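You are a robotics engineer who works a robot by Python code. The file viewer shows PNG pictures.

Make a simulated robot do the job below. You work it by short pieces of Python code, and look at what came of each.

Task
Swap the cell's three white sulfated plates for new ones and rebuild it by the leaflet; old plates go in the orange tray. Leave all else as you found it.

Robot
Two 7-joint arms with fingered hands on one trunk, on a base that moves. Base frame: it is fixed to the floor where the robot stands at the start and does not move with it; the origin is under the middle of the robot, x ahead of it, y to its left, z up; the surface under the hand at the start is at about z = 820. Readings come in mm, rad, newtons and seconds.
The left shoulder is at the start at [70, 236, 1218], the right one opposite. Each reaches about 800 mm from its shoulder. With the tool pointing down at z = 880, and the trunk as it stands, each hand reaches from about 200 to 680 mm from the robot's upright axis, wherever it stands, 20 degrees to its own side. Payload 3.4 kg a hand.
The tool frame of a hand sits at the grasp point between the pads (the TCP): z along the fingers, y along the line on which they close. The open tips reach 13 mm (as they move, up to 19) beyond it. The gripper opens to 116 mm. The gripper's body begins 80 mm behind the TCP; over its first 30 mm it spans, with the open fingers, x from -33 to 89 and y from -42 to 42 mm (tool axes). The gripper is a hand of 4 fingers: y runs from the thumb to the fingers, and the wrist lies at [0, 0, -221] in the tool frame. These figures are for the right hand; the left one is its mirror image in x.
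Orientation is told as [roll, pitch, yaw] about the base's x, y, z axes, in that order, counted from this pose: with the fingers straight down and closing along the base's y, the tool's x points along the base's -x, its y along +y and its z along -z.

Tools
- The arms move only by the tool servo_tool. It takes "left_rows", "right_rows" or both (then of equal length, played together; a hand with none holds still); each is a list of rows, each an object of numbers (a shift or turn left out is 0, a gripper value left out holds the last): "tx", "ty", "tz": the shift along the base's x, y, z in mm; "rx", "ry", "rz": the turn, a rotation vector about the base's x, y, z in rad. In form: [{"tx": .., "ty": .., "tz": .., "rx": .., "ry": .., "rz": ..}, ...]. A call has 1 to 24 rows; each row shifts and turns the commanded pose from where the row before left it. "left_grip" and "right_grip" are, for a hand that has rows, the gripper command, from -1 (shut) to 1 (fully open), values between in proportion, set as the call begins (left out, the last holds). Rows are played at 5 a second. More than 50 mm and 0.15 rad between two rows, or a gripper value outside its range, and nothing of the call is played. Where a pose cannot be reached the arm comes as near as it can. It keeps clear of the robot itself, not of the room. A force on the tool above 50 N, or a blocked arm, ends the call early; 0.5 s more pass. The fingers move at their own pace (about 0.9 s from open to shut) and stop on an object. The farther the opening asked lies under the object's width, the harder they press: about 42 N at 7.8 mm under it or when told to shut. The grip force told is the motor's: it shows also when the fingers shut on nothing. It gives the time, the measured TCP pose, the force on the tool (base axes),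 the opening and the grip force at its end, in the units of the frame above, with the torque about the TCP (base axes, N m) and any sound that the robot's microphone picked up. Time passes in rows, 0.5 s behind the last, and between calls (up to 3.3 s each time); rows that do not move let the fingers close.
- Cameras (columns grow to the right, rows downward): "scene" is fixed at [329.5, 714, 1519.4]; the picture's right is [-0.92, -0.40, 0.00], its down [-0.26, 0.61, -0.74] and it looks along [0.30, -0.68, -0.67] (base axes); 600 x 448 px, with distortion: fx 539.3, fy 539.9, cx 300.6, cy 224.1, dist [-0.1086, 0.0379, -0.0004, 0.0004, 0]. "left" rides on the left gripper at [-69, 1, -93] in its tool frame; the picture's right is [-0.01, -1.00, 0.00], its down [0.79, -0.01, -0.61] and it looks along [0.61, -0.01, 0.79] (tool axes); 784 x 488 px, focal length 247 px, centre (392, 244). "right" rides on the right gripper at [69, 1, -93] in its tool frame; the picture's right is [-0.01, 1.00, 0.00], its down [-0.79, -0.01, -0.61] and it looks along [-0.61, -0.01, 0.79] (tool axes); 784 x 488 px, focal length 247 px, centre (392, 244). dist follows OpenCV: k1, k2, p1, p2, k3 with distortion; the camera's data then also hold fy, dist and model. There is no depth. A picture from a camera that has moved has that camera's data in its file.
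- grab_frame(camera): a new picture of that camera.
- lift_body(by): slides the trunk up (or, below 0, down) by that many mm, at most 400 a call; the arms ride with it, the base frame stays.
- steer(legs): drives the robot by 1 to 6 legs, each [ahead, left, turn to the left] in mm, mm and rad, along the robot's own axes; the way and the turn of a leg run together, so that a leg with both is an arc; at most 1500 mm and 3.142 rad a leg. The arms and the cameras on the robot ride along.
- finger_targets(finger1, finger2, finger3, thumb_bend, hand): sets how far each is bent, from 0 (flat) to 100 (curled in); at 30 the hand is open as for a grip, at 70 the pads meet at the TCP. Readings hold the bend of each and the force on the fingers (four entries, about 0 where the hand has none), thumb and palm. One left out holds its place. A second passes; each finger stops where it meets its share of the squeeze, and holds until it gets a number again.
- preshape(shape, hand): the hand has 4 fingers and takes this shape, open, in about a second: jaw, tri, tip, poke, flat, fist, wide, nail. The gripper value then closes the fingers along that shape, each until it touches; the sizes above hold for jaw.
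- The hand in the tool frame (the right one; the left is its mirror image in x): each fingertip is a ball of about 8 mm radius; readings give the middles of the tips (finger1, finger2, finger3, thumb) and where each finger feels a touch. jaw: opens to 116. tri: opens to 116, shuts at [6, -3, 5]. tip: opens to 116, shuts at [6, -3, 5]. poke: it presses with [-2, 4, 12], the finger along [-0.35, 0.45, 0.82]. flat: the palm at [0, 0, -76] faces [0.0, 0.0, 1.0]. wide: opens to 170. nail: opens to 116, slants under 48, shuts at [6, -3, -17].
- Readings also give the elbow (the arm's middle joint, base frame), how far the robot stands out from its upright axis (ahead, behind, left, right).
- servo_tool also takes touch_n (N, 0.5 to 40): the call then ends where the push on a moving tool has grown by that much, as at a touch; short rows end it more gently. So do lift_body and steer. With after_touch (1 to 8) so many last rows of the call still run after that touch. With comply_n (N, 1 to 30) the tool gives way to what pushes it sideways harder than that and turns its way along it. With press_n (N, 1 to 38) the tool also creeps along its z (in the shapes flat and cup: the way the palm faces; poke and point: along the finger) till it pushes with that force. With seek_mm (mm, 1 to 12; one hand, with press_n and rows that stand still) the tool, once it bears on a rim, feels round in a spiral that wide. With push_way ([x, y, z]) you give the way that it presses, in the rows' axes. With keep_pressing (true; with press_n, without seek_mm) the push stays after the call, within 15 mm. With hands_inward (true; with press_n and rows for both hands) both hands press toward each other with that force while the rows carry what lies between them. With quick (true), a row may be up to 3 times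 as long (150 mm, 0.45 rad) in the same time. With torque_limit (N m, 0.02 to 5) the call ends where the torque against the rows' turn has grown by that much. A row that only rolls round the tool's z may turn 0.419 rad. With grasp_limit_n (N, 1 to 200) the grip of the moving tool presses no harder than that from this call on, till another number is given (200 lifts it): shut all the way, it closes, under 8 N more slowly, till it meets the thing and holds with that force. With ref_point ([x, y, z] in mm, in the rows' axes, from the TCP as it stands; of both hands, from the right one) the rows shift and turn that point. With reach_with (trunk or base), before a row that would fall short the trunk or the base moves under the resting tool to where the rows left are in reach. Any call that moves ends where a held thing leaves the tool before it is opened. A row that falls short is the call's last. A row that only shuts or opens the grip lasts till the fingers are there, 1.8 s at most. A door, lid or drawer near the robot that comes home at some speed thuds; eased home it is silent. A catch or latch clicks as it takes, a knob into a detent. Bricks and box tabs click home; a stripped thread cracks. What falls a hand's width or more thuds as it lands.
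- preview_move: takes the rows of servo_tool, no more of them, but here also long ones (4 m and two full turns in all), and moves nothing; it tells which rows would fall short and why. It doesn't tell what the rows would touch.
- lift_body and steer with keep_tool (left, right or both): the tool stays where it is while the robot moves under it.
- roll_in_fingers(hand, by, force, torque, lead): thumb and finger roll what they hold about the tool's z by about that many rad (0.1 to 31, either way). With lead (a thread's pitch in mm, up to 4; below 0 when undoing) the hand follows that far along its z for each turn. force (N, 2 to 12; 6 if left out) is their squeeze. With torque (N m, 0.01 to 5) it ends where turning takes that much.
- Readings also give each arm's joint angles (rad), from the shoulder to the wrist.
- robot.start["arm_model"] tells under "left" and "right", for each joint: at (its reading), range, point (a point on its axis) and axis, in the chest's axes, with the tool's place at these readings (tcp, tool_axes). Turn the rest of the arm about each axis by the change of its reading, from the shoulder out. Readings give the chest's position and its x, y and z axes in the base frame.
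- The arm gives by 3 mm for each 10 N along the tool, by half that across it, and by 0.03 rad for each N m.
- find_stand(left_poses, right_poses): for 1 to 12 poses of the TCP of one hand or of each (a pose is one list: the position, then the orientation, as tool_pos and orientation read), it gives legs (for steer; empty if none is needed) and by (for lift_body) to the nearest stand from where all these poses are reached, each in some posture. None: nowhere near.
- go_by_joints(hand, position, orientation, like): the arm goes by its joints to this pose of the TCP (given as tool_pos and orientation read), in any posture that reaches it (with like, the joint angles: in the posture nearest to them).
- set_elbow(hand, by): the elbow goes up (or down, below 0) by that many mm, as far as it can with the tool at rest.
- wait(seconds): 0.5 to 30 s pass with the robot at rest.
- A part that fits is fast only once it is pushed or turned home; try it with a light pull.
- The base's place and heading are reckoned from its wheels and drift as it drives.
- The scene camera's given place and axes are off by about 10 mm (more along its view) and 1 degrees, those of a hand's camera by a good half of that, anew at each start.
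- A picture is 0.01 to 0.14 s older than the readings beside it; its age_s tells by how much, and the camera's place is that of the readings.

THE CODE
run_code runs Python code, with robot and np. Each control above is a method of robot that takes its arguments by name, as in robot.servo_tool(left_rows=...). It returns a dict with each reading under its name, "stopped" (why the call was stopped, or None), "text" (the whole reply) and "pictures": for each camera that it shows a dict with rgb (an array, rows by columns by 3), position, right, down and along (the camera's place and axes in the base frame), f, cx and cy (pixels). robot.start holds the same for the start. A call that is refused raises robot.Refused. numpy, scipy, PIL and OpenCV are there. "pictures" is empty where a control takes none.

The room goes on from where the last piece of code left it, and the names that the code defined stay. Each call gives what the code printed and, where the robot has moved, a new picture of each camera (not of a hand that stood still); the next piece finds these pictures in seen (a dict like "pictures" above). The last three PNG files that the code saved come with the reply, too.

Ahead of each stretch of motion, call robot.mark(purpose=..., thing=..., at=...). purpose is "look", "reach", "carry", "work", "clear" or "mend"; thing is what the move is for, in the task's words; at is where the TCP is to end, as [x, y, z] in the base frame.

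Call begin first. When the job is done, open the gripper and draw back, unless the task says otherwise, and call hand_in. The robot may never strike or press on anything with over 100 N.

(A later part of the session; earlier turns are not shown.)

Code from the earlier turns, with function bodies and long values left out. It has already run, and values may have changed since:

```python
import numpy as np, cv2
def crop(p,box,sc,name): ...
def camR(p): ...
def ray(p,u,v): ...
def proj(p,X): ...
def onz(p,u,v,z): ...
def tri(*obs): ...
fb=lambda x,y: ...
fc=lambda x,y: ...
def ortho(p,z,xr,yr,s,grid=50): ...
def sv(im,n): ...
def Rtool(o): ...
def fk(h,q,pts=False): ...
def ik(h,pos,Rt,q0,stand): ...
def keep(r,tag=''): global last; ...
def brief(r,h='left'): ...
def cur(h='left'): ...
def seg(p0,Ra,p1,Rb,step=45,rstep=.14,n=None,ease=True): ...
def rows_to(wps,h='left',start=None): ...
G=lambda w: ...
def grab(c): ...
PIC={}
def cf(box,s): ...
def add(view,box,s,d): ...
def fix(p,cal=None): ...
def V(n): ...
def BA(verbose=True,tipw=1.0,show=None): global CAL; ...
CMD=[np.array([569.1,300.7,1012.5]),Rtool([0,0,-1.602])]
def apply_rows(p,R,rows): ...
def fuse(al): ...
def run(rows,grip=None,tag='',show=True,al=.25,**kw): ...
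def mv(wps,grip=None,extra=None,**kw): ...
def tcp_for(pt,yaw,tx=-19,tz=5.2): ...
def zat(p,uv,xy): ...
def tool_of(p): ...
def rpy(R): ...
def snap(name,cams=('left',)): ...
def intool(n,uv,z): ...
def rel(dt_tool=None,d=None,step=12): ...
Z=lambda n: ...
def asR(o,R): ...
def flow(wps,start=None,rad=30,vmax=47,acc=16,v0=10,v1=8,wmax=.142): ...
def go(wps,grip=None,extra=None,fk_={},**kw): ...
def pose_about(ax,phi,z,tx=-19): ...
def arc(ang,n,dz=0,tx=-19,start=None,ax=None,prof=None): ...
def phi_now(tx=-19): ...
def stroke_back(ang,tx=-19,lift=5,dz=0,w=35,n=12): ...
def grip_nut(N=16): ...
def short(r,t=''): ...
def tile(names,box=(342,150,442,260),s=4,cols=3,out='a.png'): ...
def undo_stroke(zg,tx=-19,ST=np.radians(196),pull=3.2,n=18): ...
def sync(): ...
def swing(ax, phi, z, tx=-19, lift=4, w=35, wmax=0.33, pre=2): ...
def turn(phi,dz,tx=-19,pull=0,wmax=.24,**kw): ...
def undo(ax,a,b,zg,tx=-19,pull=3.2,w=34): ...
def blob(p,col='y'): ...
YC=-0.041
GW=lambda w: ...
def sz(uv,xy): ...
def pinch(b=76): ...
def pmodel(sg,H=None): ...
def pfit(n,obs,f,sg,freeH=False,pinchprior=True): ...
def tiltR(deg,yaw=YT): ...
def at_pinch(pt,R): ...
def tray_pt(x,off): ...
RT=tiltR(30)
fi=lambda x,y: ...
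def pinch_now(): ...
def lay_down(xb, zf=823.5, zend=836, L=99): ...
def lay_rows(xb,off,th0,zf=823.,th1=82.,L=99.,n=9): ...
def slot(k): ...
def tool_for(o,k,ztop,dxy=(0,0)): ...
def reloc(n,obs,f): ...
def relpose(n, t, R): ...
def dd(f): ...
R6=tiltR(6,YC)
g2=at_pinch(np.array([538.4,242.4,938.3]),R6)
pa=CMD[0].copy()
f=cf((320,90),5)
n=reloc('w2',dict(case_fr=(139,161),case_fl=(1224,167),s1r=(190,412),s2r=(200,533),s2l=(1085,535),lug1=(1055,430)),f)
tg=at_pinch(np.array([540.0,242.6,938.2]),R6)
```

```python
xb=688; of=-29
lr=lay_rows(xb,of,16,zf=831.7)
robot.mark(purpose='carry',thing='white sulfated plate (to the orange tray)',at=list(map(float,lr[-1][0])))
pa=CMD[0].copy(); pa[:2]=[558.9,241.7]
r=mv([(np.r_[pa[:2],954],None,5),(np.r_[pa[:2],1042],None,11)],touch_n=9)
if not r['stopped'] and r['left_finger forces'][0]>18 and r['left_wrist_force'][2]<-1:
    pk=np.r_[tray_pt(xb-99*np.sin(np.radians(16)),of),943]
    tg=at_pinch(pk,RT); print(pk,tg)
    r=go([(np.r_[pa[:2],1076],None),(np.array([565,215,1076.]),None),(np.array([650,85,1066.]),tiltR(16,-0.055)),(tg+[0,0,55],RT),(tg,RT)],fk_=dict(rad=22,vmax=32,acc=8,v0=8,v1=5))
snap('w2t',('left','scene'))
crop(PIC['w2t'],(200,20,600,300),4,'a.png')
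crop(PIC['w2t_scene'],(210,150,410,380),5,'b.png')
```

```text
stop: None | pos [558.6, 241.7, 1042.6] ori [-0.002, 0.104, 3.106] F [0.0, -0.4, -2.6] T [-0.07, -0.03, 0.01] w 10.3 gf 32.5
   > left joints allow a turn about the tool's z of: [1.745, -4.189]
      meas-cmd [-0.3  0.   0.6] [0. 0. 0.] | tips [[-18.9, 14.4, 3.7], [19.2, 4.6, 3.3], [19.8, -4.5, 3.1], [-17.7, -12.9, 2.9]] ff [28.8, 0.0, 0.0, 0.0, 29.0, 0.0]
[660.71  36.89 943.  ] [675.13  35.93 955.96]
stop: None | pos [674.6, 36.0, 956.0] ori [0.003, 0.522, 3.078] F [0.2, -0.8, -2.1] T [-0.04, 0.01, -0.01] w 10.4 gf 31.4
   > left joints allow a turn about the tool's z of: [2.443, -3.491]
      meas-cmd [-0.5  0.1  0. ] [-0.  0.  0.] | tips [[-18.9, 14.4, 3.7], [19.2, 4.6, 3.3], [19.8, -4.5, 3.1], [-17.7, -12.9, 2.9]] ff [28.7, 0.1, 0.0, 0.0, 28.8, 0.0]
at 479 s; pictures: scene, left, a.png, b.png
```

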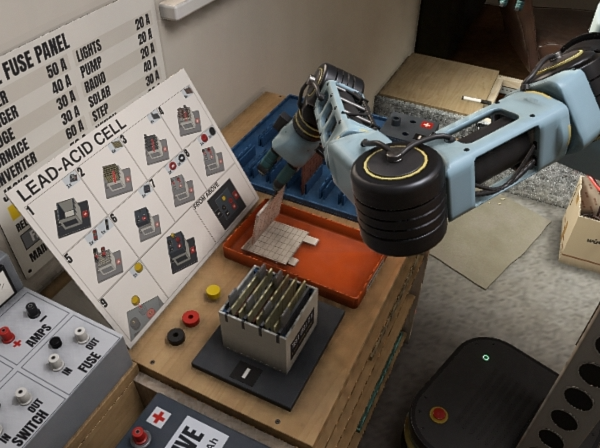

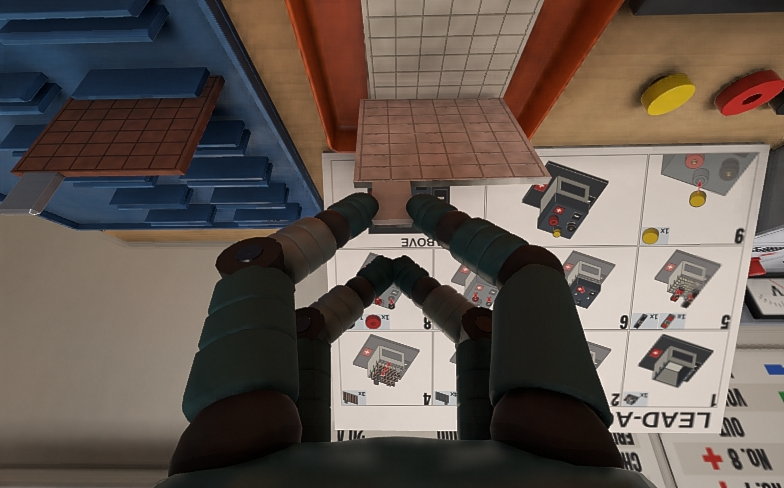

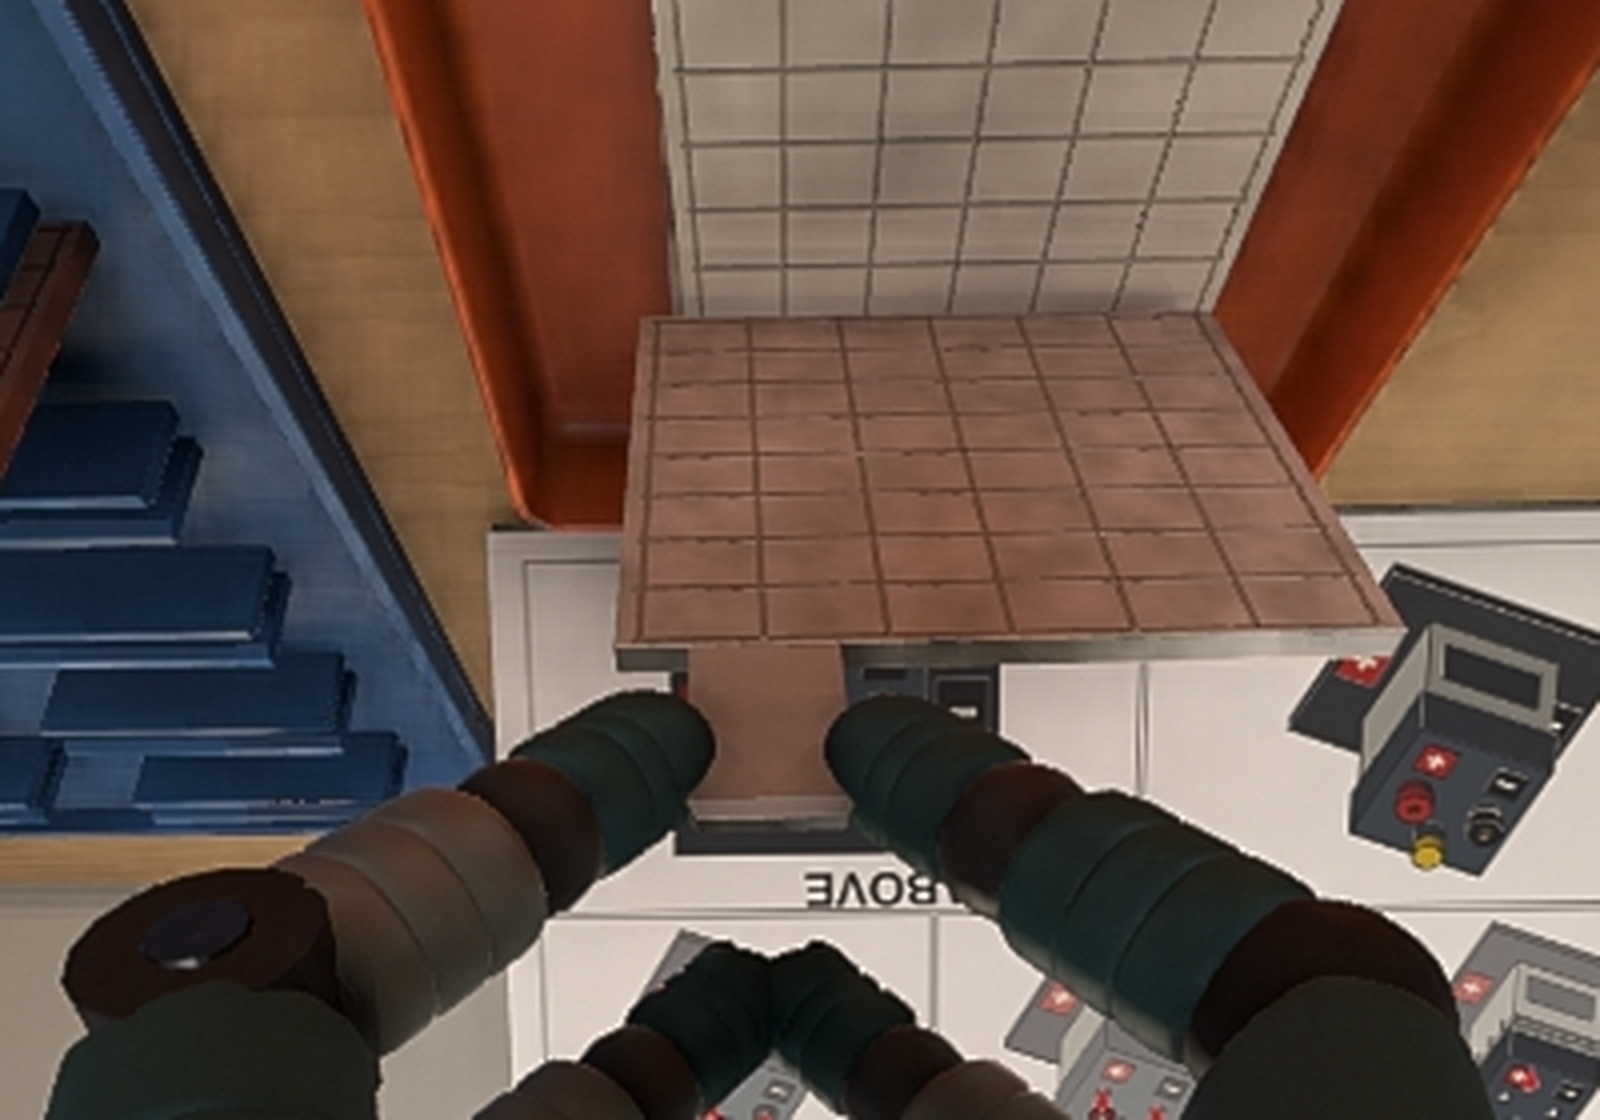

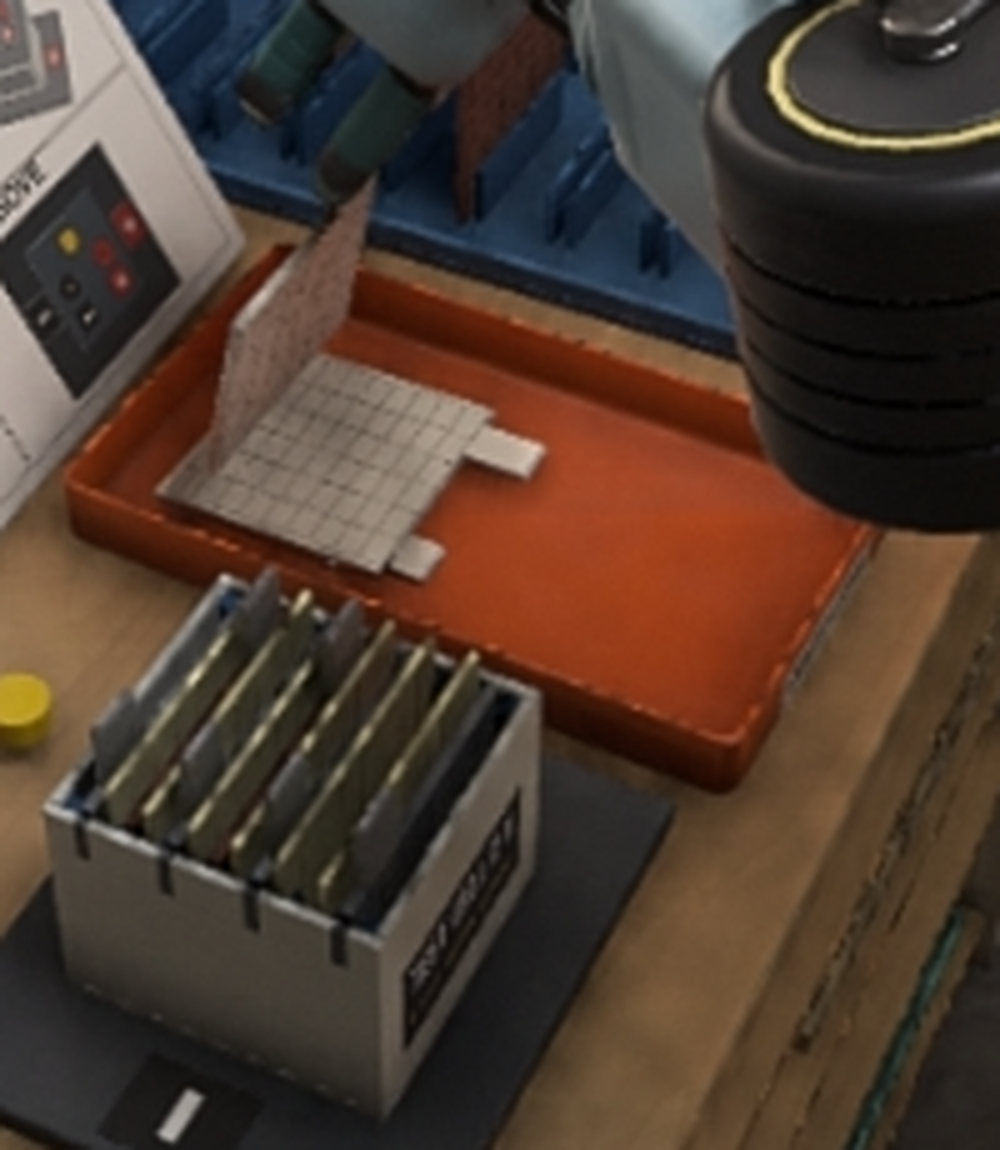

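```python
f=cf((200,20),4)
o=pfit('w2t',dict(tr=(615,646),tl=(1405,627),br=(640,318),bl=(1213,312)),f,-1)
pp=PIC['w2t']
Rw=pp['tR']@o[1]; tw=pp['tp']+pp['tR']@o[0]
th=np.degrees(np.arctan2(-Rw[0,2],Rw[2,2])); bm=tw+Rw@np.array([0,0,-82])
print(th,bm)
assert 7<th<22 and abs(bm[0]-686)<12
lr=lay_rows(689,-28.5,th,zf=831.7,L=100,th1=84)
print(lr[0][0],lr[-1][0])
r=mv(lr,grasp_limit_n=16)
snap('w2l',('left','scene'))
crop(PIC['w2l'],(150,0,650,330),3,'a.png')
crop(PIC['w2l_scene'],(210,150,410,330),6,'b.png')
```

```text
top mid [665.8  66.2 925.6] rot deg (roll about x, pitch about y, yaw) [ -1.96 -12.82  -1.5 ] H 82.0 res 1.9
 bottom mid [683.8  62.5 845.7] pinch in plate [ -1.1 -29.4  17.9]
12.699884964734057 [683.82  62.45 845.7 ]
[681.44  36.02 943.22] [603.97  41.13 856.12]
stop: None | pos [602.7, 40.2, 856.2] ori [-0.001, 0.523, 3.073] F [0.0, -0.4, -0.6] T [-0.03, -0.01, 0.01] w 10.3 gf 16.3
   > left joints allow a turn about the tool's z of: [2.793, -3.142]
      meas-cmd [-1.3 -0.9  0.1] [ 0.  0. -0.] | tips [[-19.0, 15.1, 4.6], [19.2, 4.6, 3.3], [18.6, -4.6, 2.9], [-17.7, -13.1, 4.3]] ff [14.2, 0.0, 0.0, 0.0, 14.4, 0.0]
at 482 s; pictures: scene, left, a.png, b.png
```

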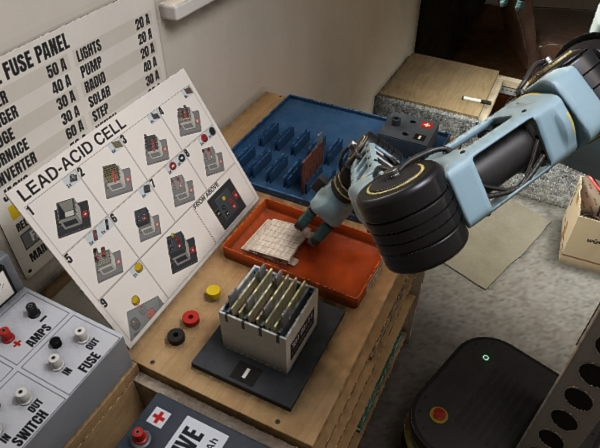

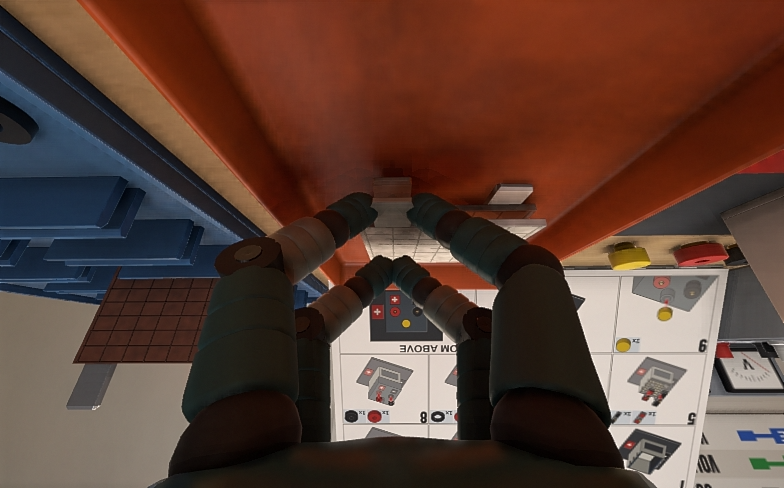

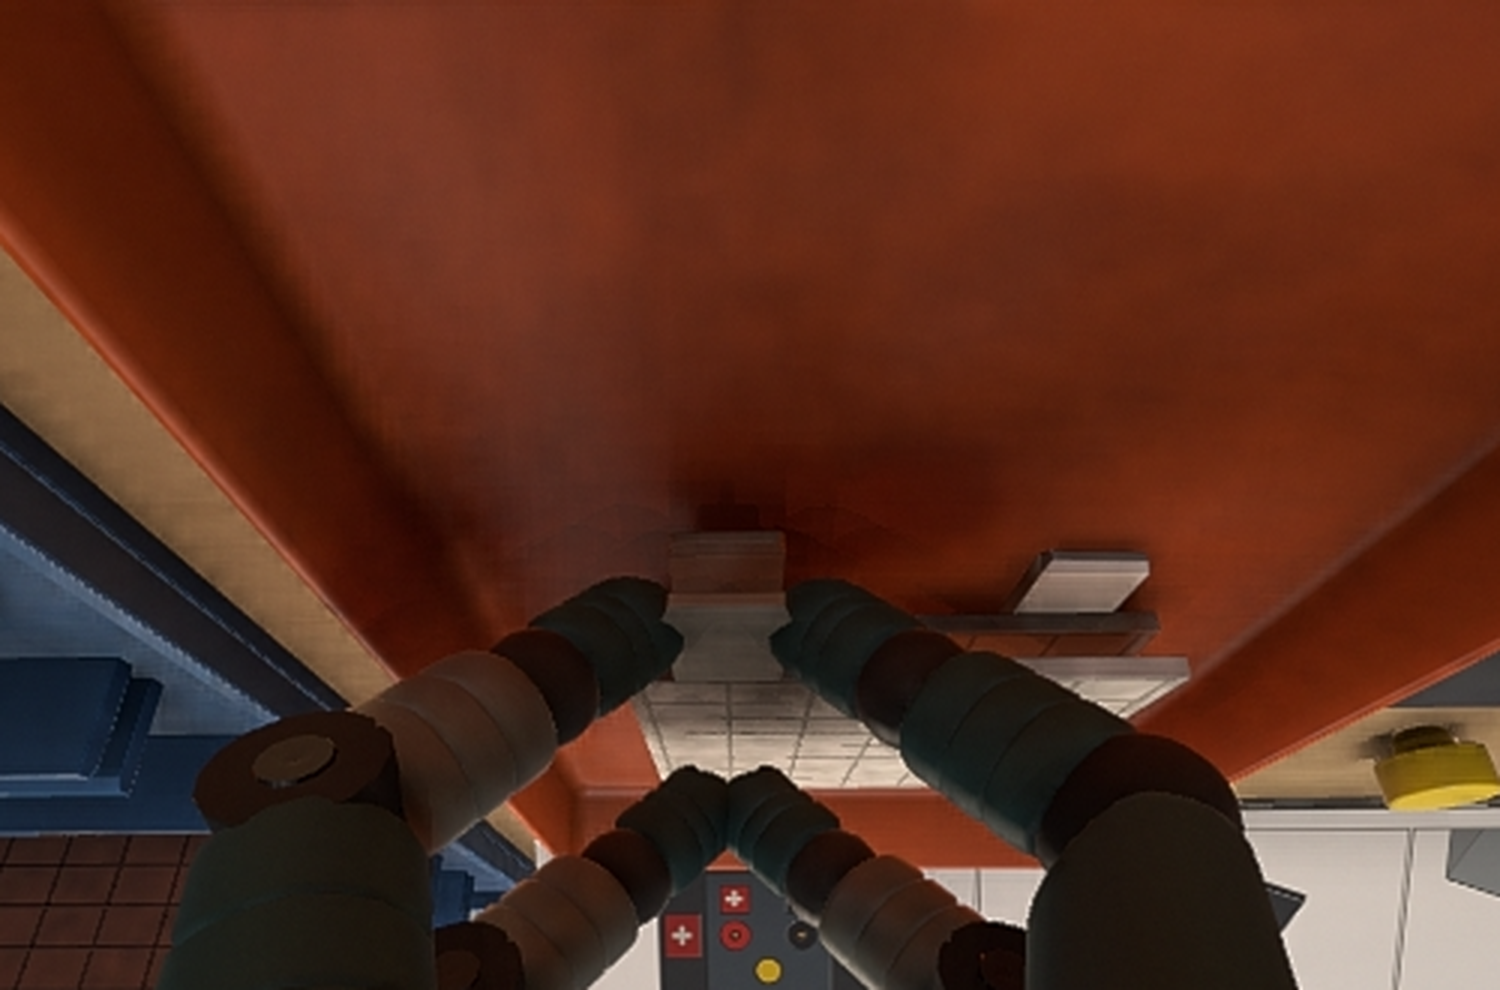

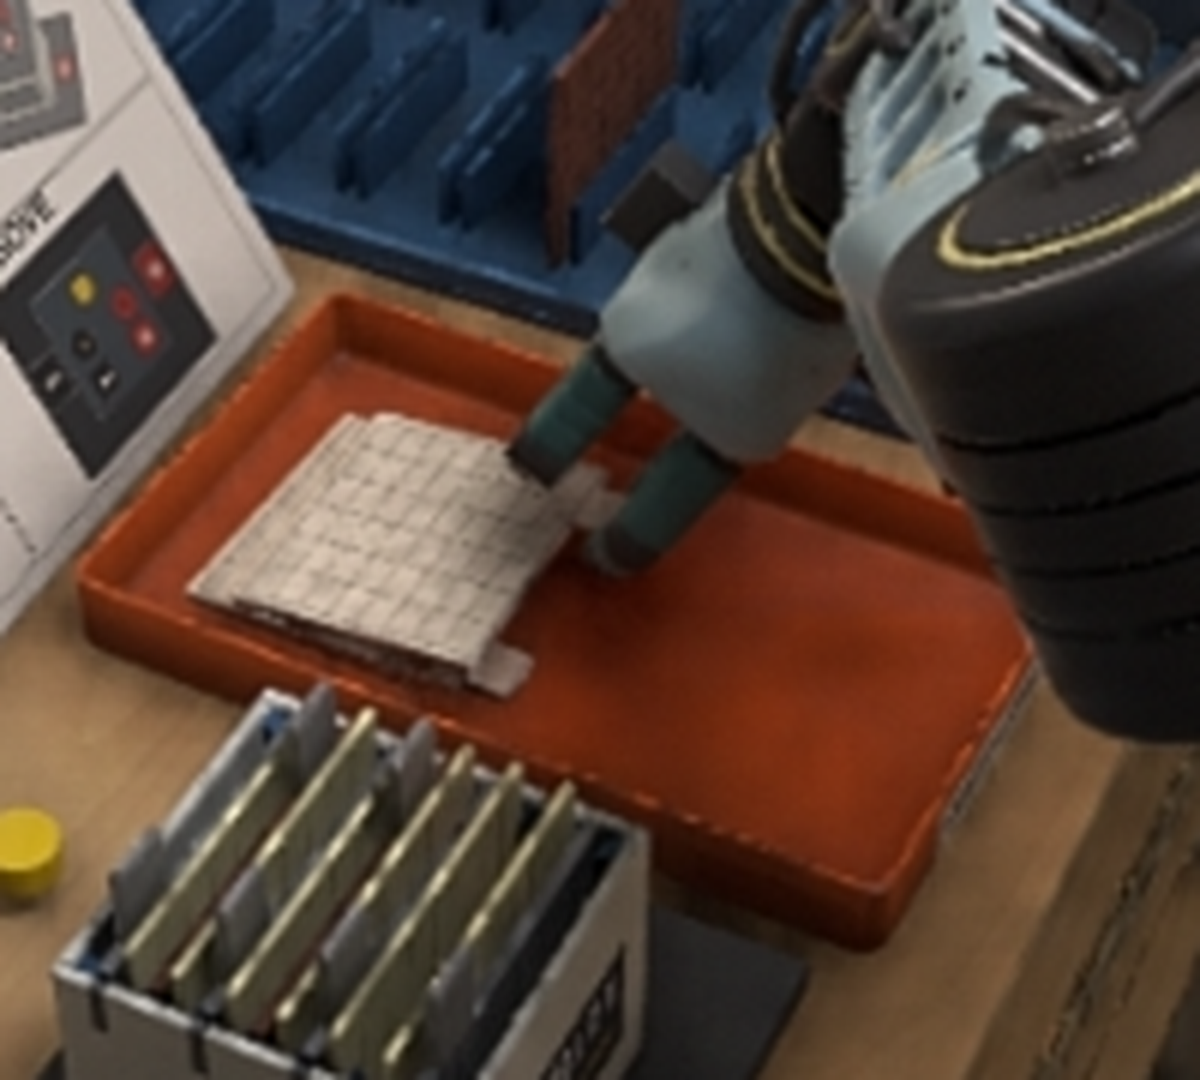

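```python
pa=CMD[0].copy()
r=mv([(pa+[0,0,-5.5],None,3)],touch_n=3)
robot.mark(purpose='clear',thing='white sulfated plate',at=[612,38,940])
r=run(Z(2),GW(30))
gb=at_pinch(np.array([666.5,-158.7,927.3]),R6)
robot.mark(purpose='reach',thing='new brown plate',at=list(map(float,gb)))
pa=CMD[0].copy()
r=go([(pa+[2,0,30],None),(np.array([630,22,968.]),tiltR(15,-0.05)),(np.r_[gb[:2],976],R6),(np.r_[gb[:2],955],R6)],fk_=dict(rad=25,vmax=40,acc=12,v0=8,v1=5))
snap('b2',('left','scene'))
crop(PIC['b2'],(330,100,560,240),7,'a.png')
crop(PIC['b2_scene'],(210,100,410,330),5,'b.png')
```

```text
stop: None | pos [602.3, 41.7, 851.5] ori [-0.001, 0.523, 3.073] F [0.2, 0.0, 0.3] T [-0.02, -0.06, -0.04] w 10.3 gf 16.0
   > left joints allow a turn about the tool's z of: [2.793, -3.142]
      meas-cmd [-1.4  0.8  0.9] [ 0.  0. -0.] | tips [[-19.0, 15.1, 4.6], [19.2, 4.6, 3.3], [18.6, -4.6, 2.9], [-17.7, -13.1, 4.3]] ff [14.4, 0.1, 0.0, 0.1, 14.6, 0.0]
stop: None | pos [602.5, 41.8, 851.4] ori [-0.001, 0.523, 3.073] F [-0.8, -0.5, -0.3] T [0.0, -0.01, -0.02] w 31.8 gf 0.1
   > left joints allow a turn about the tool's z of: [2.793, -3.142]
      meas-cmd [-0.8  0.7  0.5] [ 0.  0. -0.] | tips [[-18.8, 22.9, 3.4], [19.0, 23.5, 4.2], [19.1, -23.1, 5.4], [-18.2, -22.6, 3.8]] ff [0.1, 0.0, 0.0, 0.0, 0.0, 0.0]
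stop: None | pos [687.3, -158.7, 954.8] ori [-0.001, 0.101, 3.1] F [0.6, -1.5, -0.6] T [-0.02, -0.01, -0.04] w 31.3 gf 0.0
   > left joints allow a turn about the tool's z of: [2.443, -3.84]
      meas-cmd [ 2.3  0.8 -0.2] [ 0.  0. -0.] | tips [[-18.8, 22.9, 3.4], [19.0, 23.5, 4.2], [19.1, -23.1, 5.4], [-18.2, -22.6, 3.8]] ff [0.0, 0.0, 0.0, 0.0, 0.0, 0.0]
at 488 s; pictures: scene, left, a.png, b.png
```

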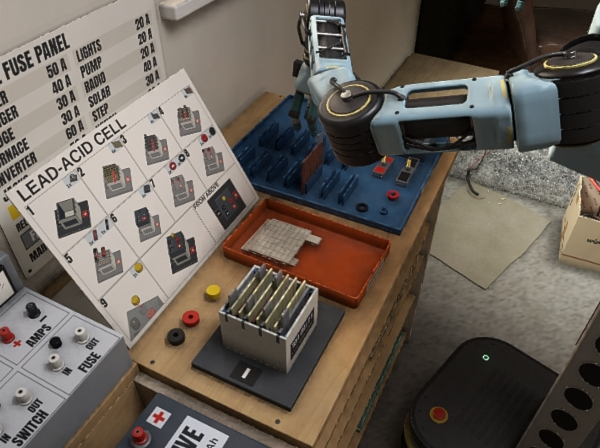

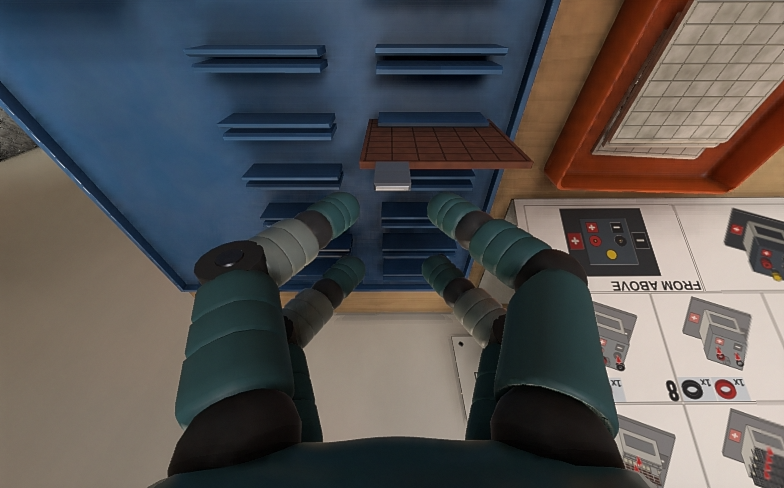

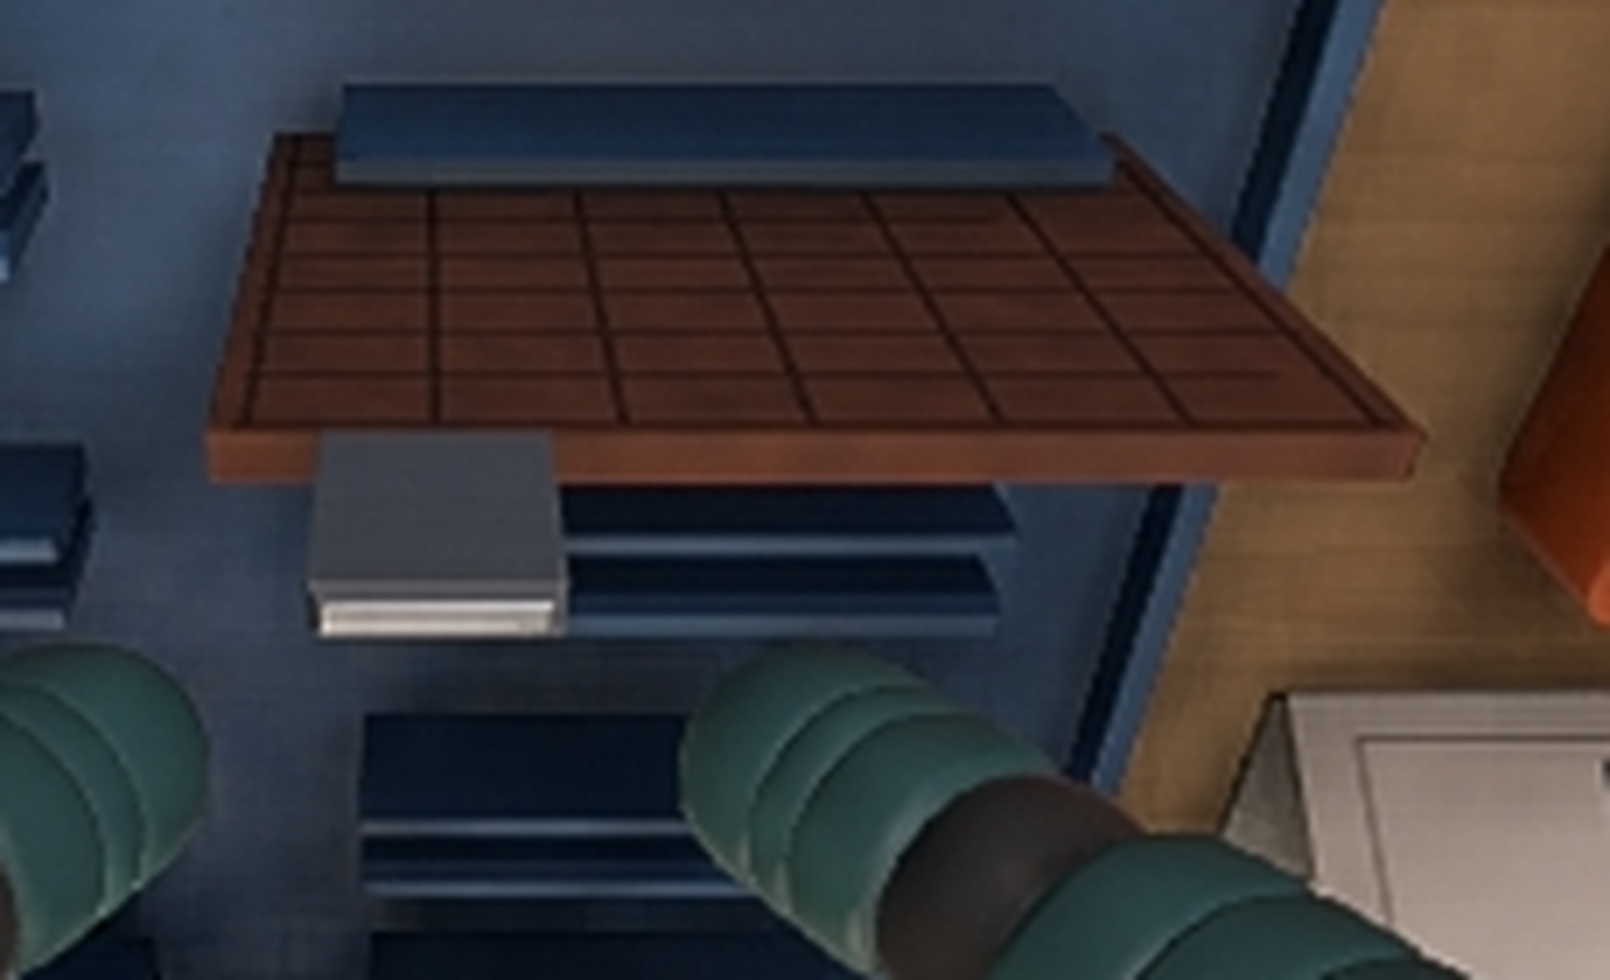

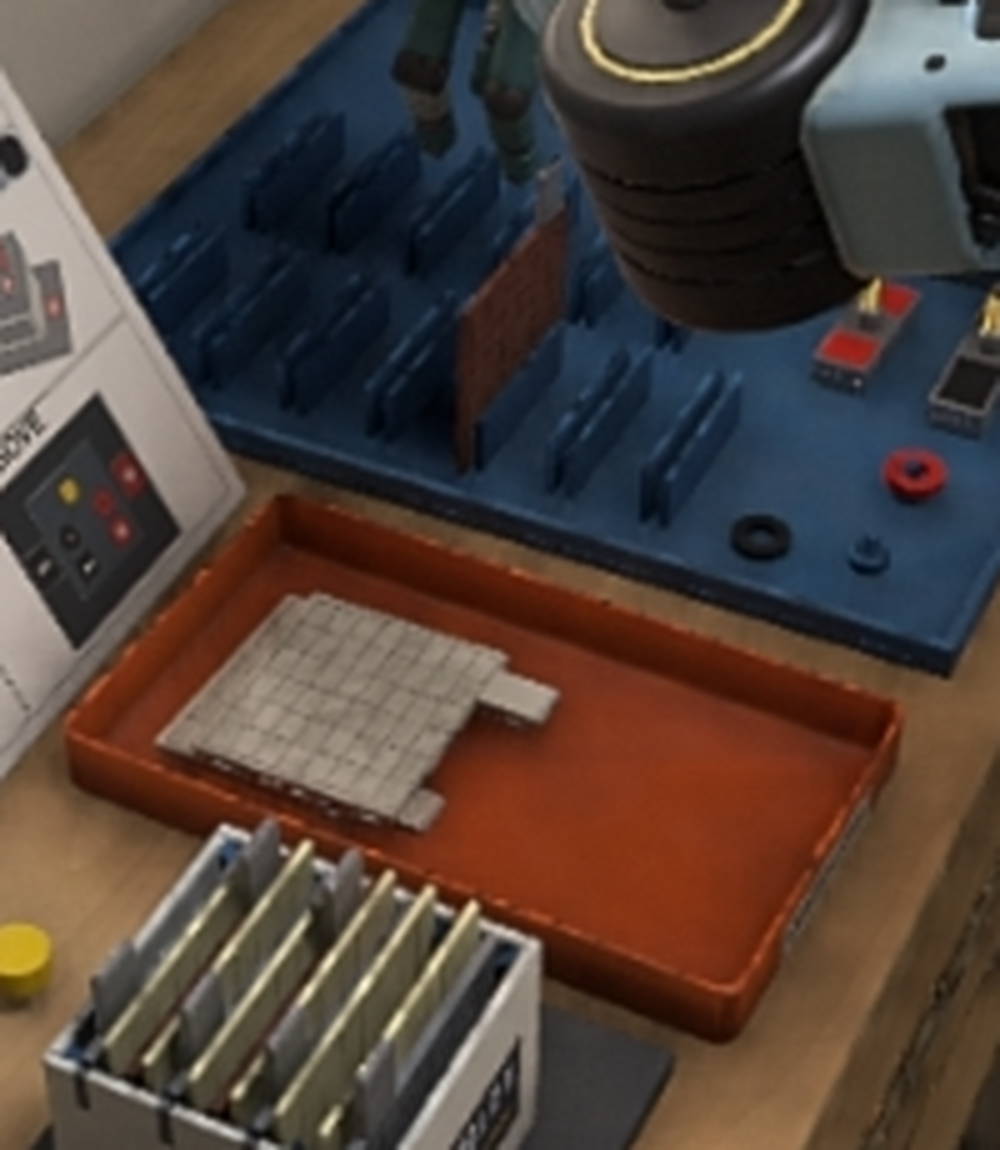

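```python
f=cf((330,100),7)
o=pfit('b2',dict(tr=(205,430),tl=(1426,431),br=(275,134),bl=(1113,133)),f,-1,pinchprior=False)
pp=PIC['b2']
Rw=pp['tR']@o[1]; tw=pp['tp']+pp['tR']@o[0]
lt=tw+Rw@np.array([0,-30,26]); print('lug top',lt,pp['tp'])
l2=intool('b2',f(437,619),934.8); print(l2)
pn=np.array([l2[0][0]+0.15,l2[0][1],927.3])
tg=at_pinch(pn,R6); print(tg)
r=mv([(tg+[0,0,10],R6,8),(tg,R6,5)],touch_n=6)
snap('b2d',('left',))
crop(PIC['b2d'],(300,100,500,280),6,'a.png')
```

```text
top mid [ 666.2 -128.4  908.8] rot deg (roll about x, pitch about y, yaw) [-0.1  -1.85 -0.11] H 82.0 res 0.5
 bottom mid [ 668.9 -128.6  826.8] pinch in plate [  2.6 -29.5  40. ]
lug top [ 664.11 -158.25  934.81] [ 684.8  -158.61  954.8 ]
(array([ 664.09, -158.23,  934.8 ]), array([-22.64,   0.56,  17.79]))
[ 682.7  -158.98  933.26]
stop: None | pos [684.2, -158.8, 932.3] ori [-0.001, 0.101, 3.1] F [-1.2, -0.4, -0.4] T [-0.03, 0.03, 0.01] w 31.3 gf 0.0
   > left joints allow a turn about the tool's z of: [2.443, -4.189]
      meas-cmd [ 1.5  0.2 -1. ] [ 0.  0. -0.] | tips [[-18.8, 22.9, 3.4], [19.0, 23.5, 4.2], [19.1, -23.1, 5.4], [-18.2, -22.6, 3.8]] ff [0.0, 0.0, 0.0, 0.0, 0.0, 0.0]
at 490 s; pictures: scene, left, a.png
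```

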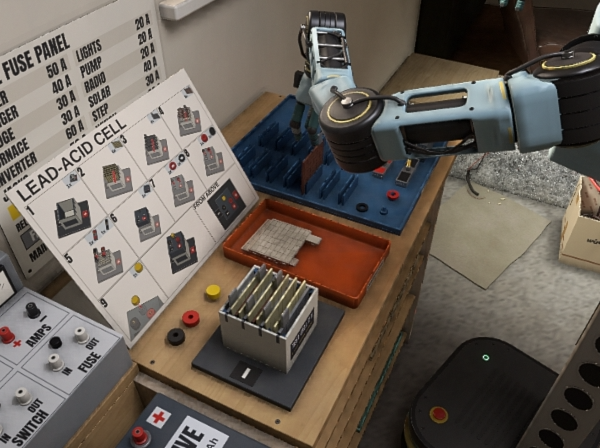

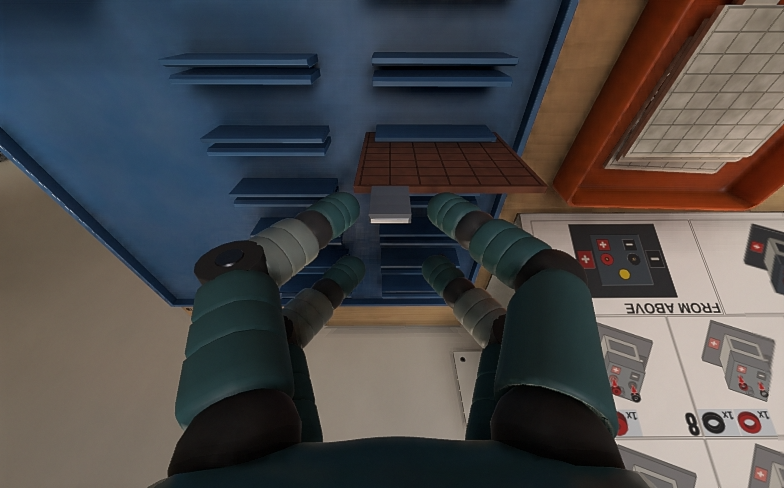

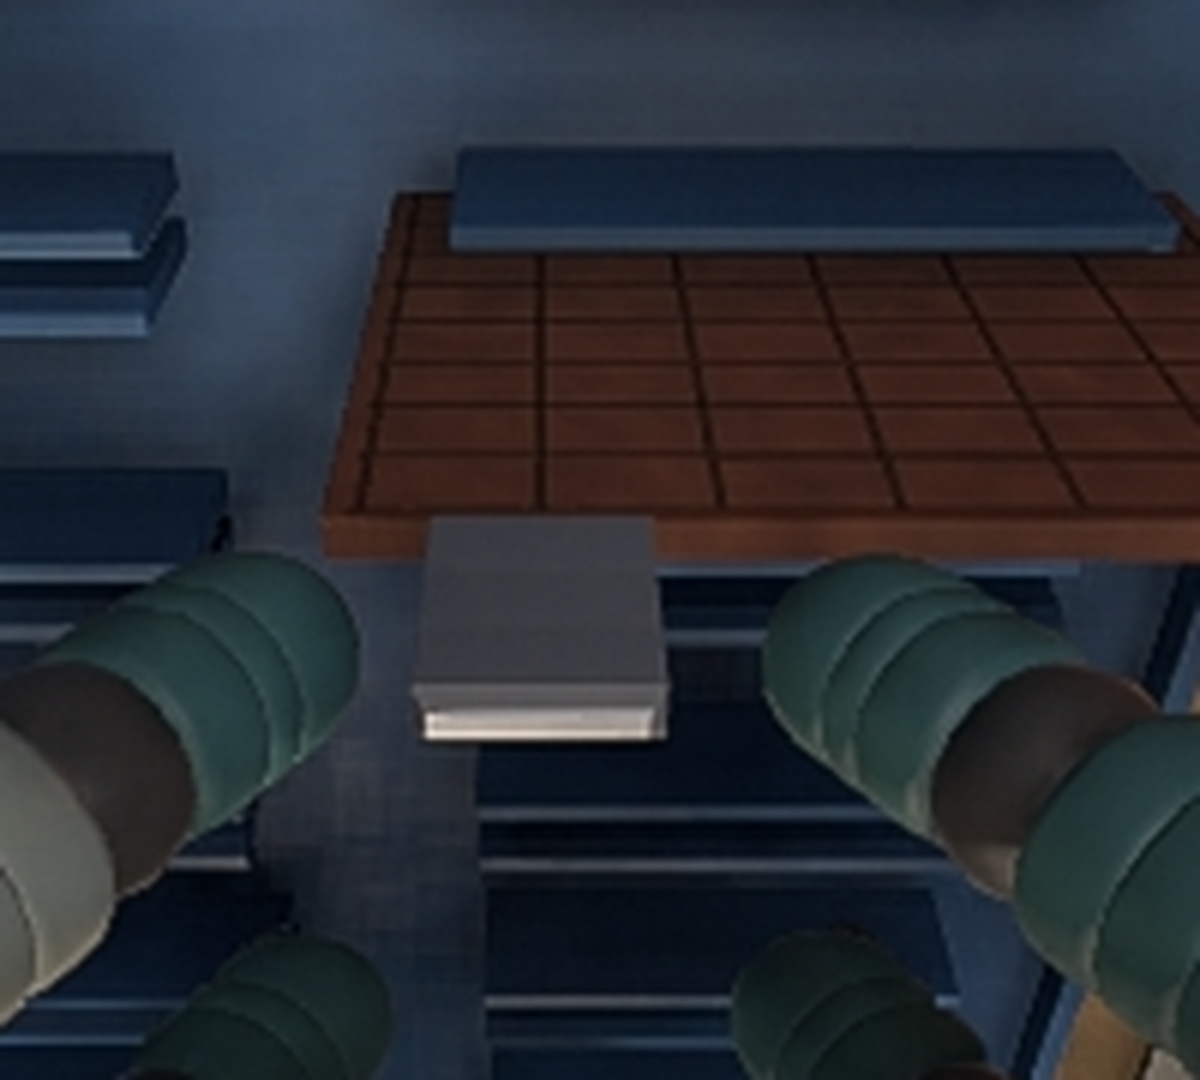

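```python
print(intool('b2d',cf((300,100),6)(542,724),934.8))
r=run([dict(ty=-0.9)]+Z(7),-1,grasp_limit_n=34); 
snap('b2g',('left',))
robot.mark(purpose='carry',thing='new brown plate (into the 2nd slot)',at=[559,242,944])
pa=CMD[0].copy()
if r['left_finger forces'][0]>18:
    r=mv([(pa+[0,0,10],None,5),(pa+[0,0,50],None,10)],touch_n=9)
snap('b2u',('left',))
tile(['b2g','b2u'],box=(330,110,570,250),s=5,cols=1,out='a.png')
```

```text
(array([ 664.91, -157.93,  934.8 ]), array([-17.46,   1.47,  -2.74]))
stop: None | pos [683.5, -161.1, 932.4] ori [0.0, 0.101, 3.1] F [-0.3, -0.1, 0.7] T [-0.04, -0.02, -0.02] w 10.3 gf 34.0
   > left joints allow a turn about the tool's z of: [2.443, -4.189]
      meas-cmd [ 0.4 -1.3 -0.6] [-0.  0. -0.] | tips [[-19.1, 14.2, 3.8], [18.6, 5.3, 3.1], [18.8, -3.8, 3.4], [-18.0, -12.9, 3.3]] ff [32.1, 0.0, 0.1, 0.1, 32.1, 0.0]
stop: None | pos [684.0, -159.8, 983.1] ori [0.0, 0.101, 3.1] F [0.4, 0.2, -1.7] T [-0.08, -0.04, 0.0] w 10.2 gf 34.0
   > left joints allow a turn about the tool's z of: [2.443, -3.665]
      meas-cmd [0.8 0.4 0.2] [-0.  0. -0.] | tips [[-19.1, 14.2, 3.8], [18.6, 5.3, 3.1], [18.8, -3.8, 3.4], [-18.0, -12.9, 3.3]] ff [32.1, 0.1, 0.1, 0.0, 32.2, 0.0]
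at 495 s; pictures: scene, left, a.png
```

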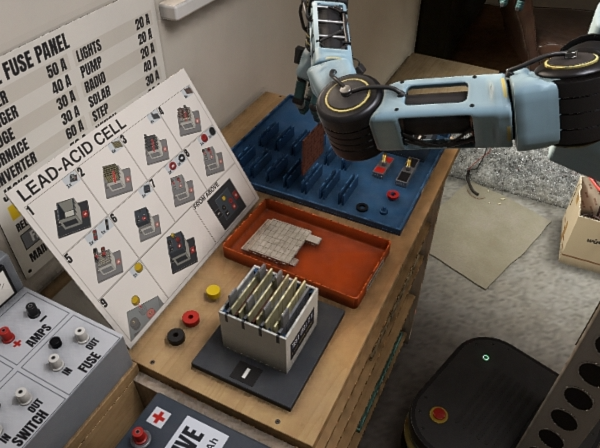

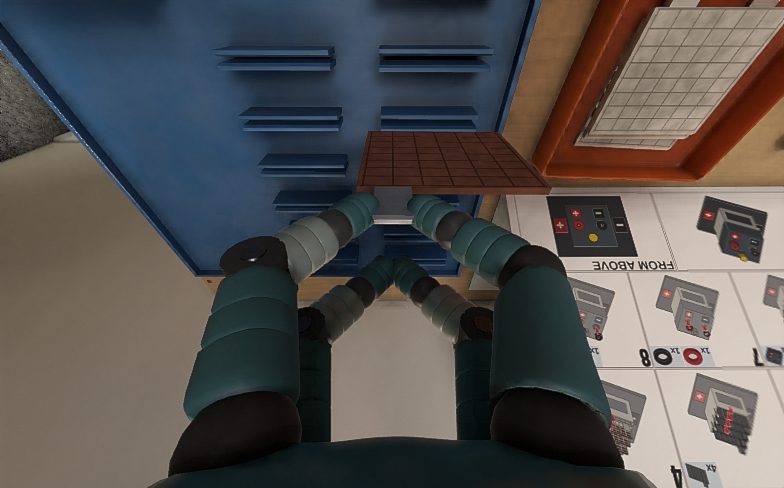

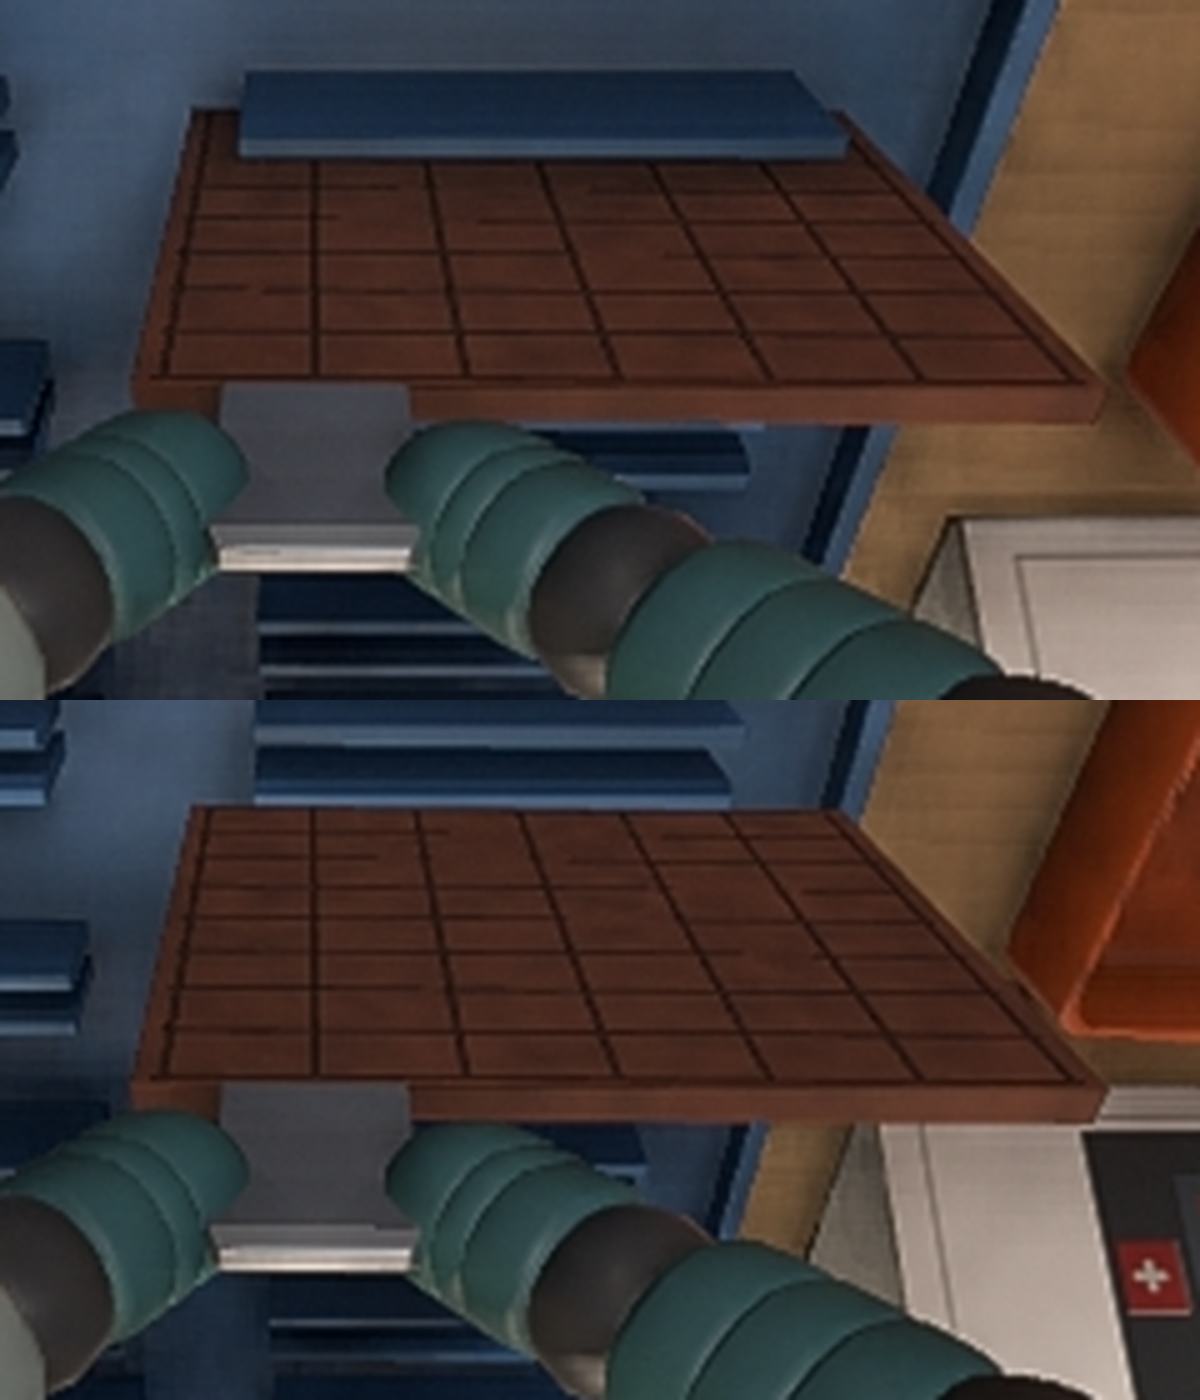

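```python
f=cf((330,110),5)
o=pfit('b2u',dict(tr=(131,1079-700),tl=(1107,1087-700),br=(192,805-700),bl=(838,810-700)),f,-1)
t,R=tool_for(o,2,1034)
print(t,rpy(R))
r=go([(np.array([680,-152,1052.]),None),(np.array([t[0]+5,t[1]-60,1080.]),R),(t+[0,0,20],R),(t,R)],fk_=dict(rad=35,vmax=36,acc=7,v0=8,v1=4))
snap('b2s',('left','scene'))
crop(PIC['b2s'],(330,40,570,240),6,'a.png')
crop(PIC['b2s_scene'],(200,200,340,380),6,'b.png')
```

```text
top mid [ 666.6 -129.1  960.4] rot deg (roll about x, pitch about y, yaw) [-0.11 -1.43 -0.51] H 82.0 res 0.8
 bottom mid [ 668.6 -129.4  878.4] pinch in plate [ -0.5 -29.8  17.8]
[ 557.36  242.7  1057.22] [-0.    0.08  3.11]
stop: None | pos [557.7, 244.8, 1058.1] ori [-0.001, 0.081, 3.107] F [-0.4, -0.5, -2.4] T [-0.04, -0.06, 0.02] w 10.3 gf 34.2
   > left joints allow a turn about the tool's z of: [1.745, -4.189]
      meas-cmd [0.3 2.1 0.9] [-0. -0. -0.] | tips [[-19.2, 12.9, 4.1], [18.6, 5.3, 3.1], [18.8, -3.8, 3.4], [-19.1, -13.8, 3.1]] ff [32.6, 0.0, 0.0, 0.0, 32.6, 0.0]
at 500 s; pictures: scene, left, a.png, b.png
```

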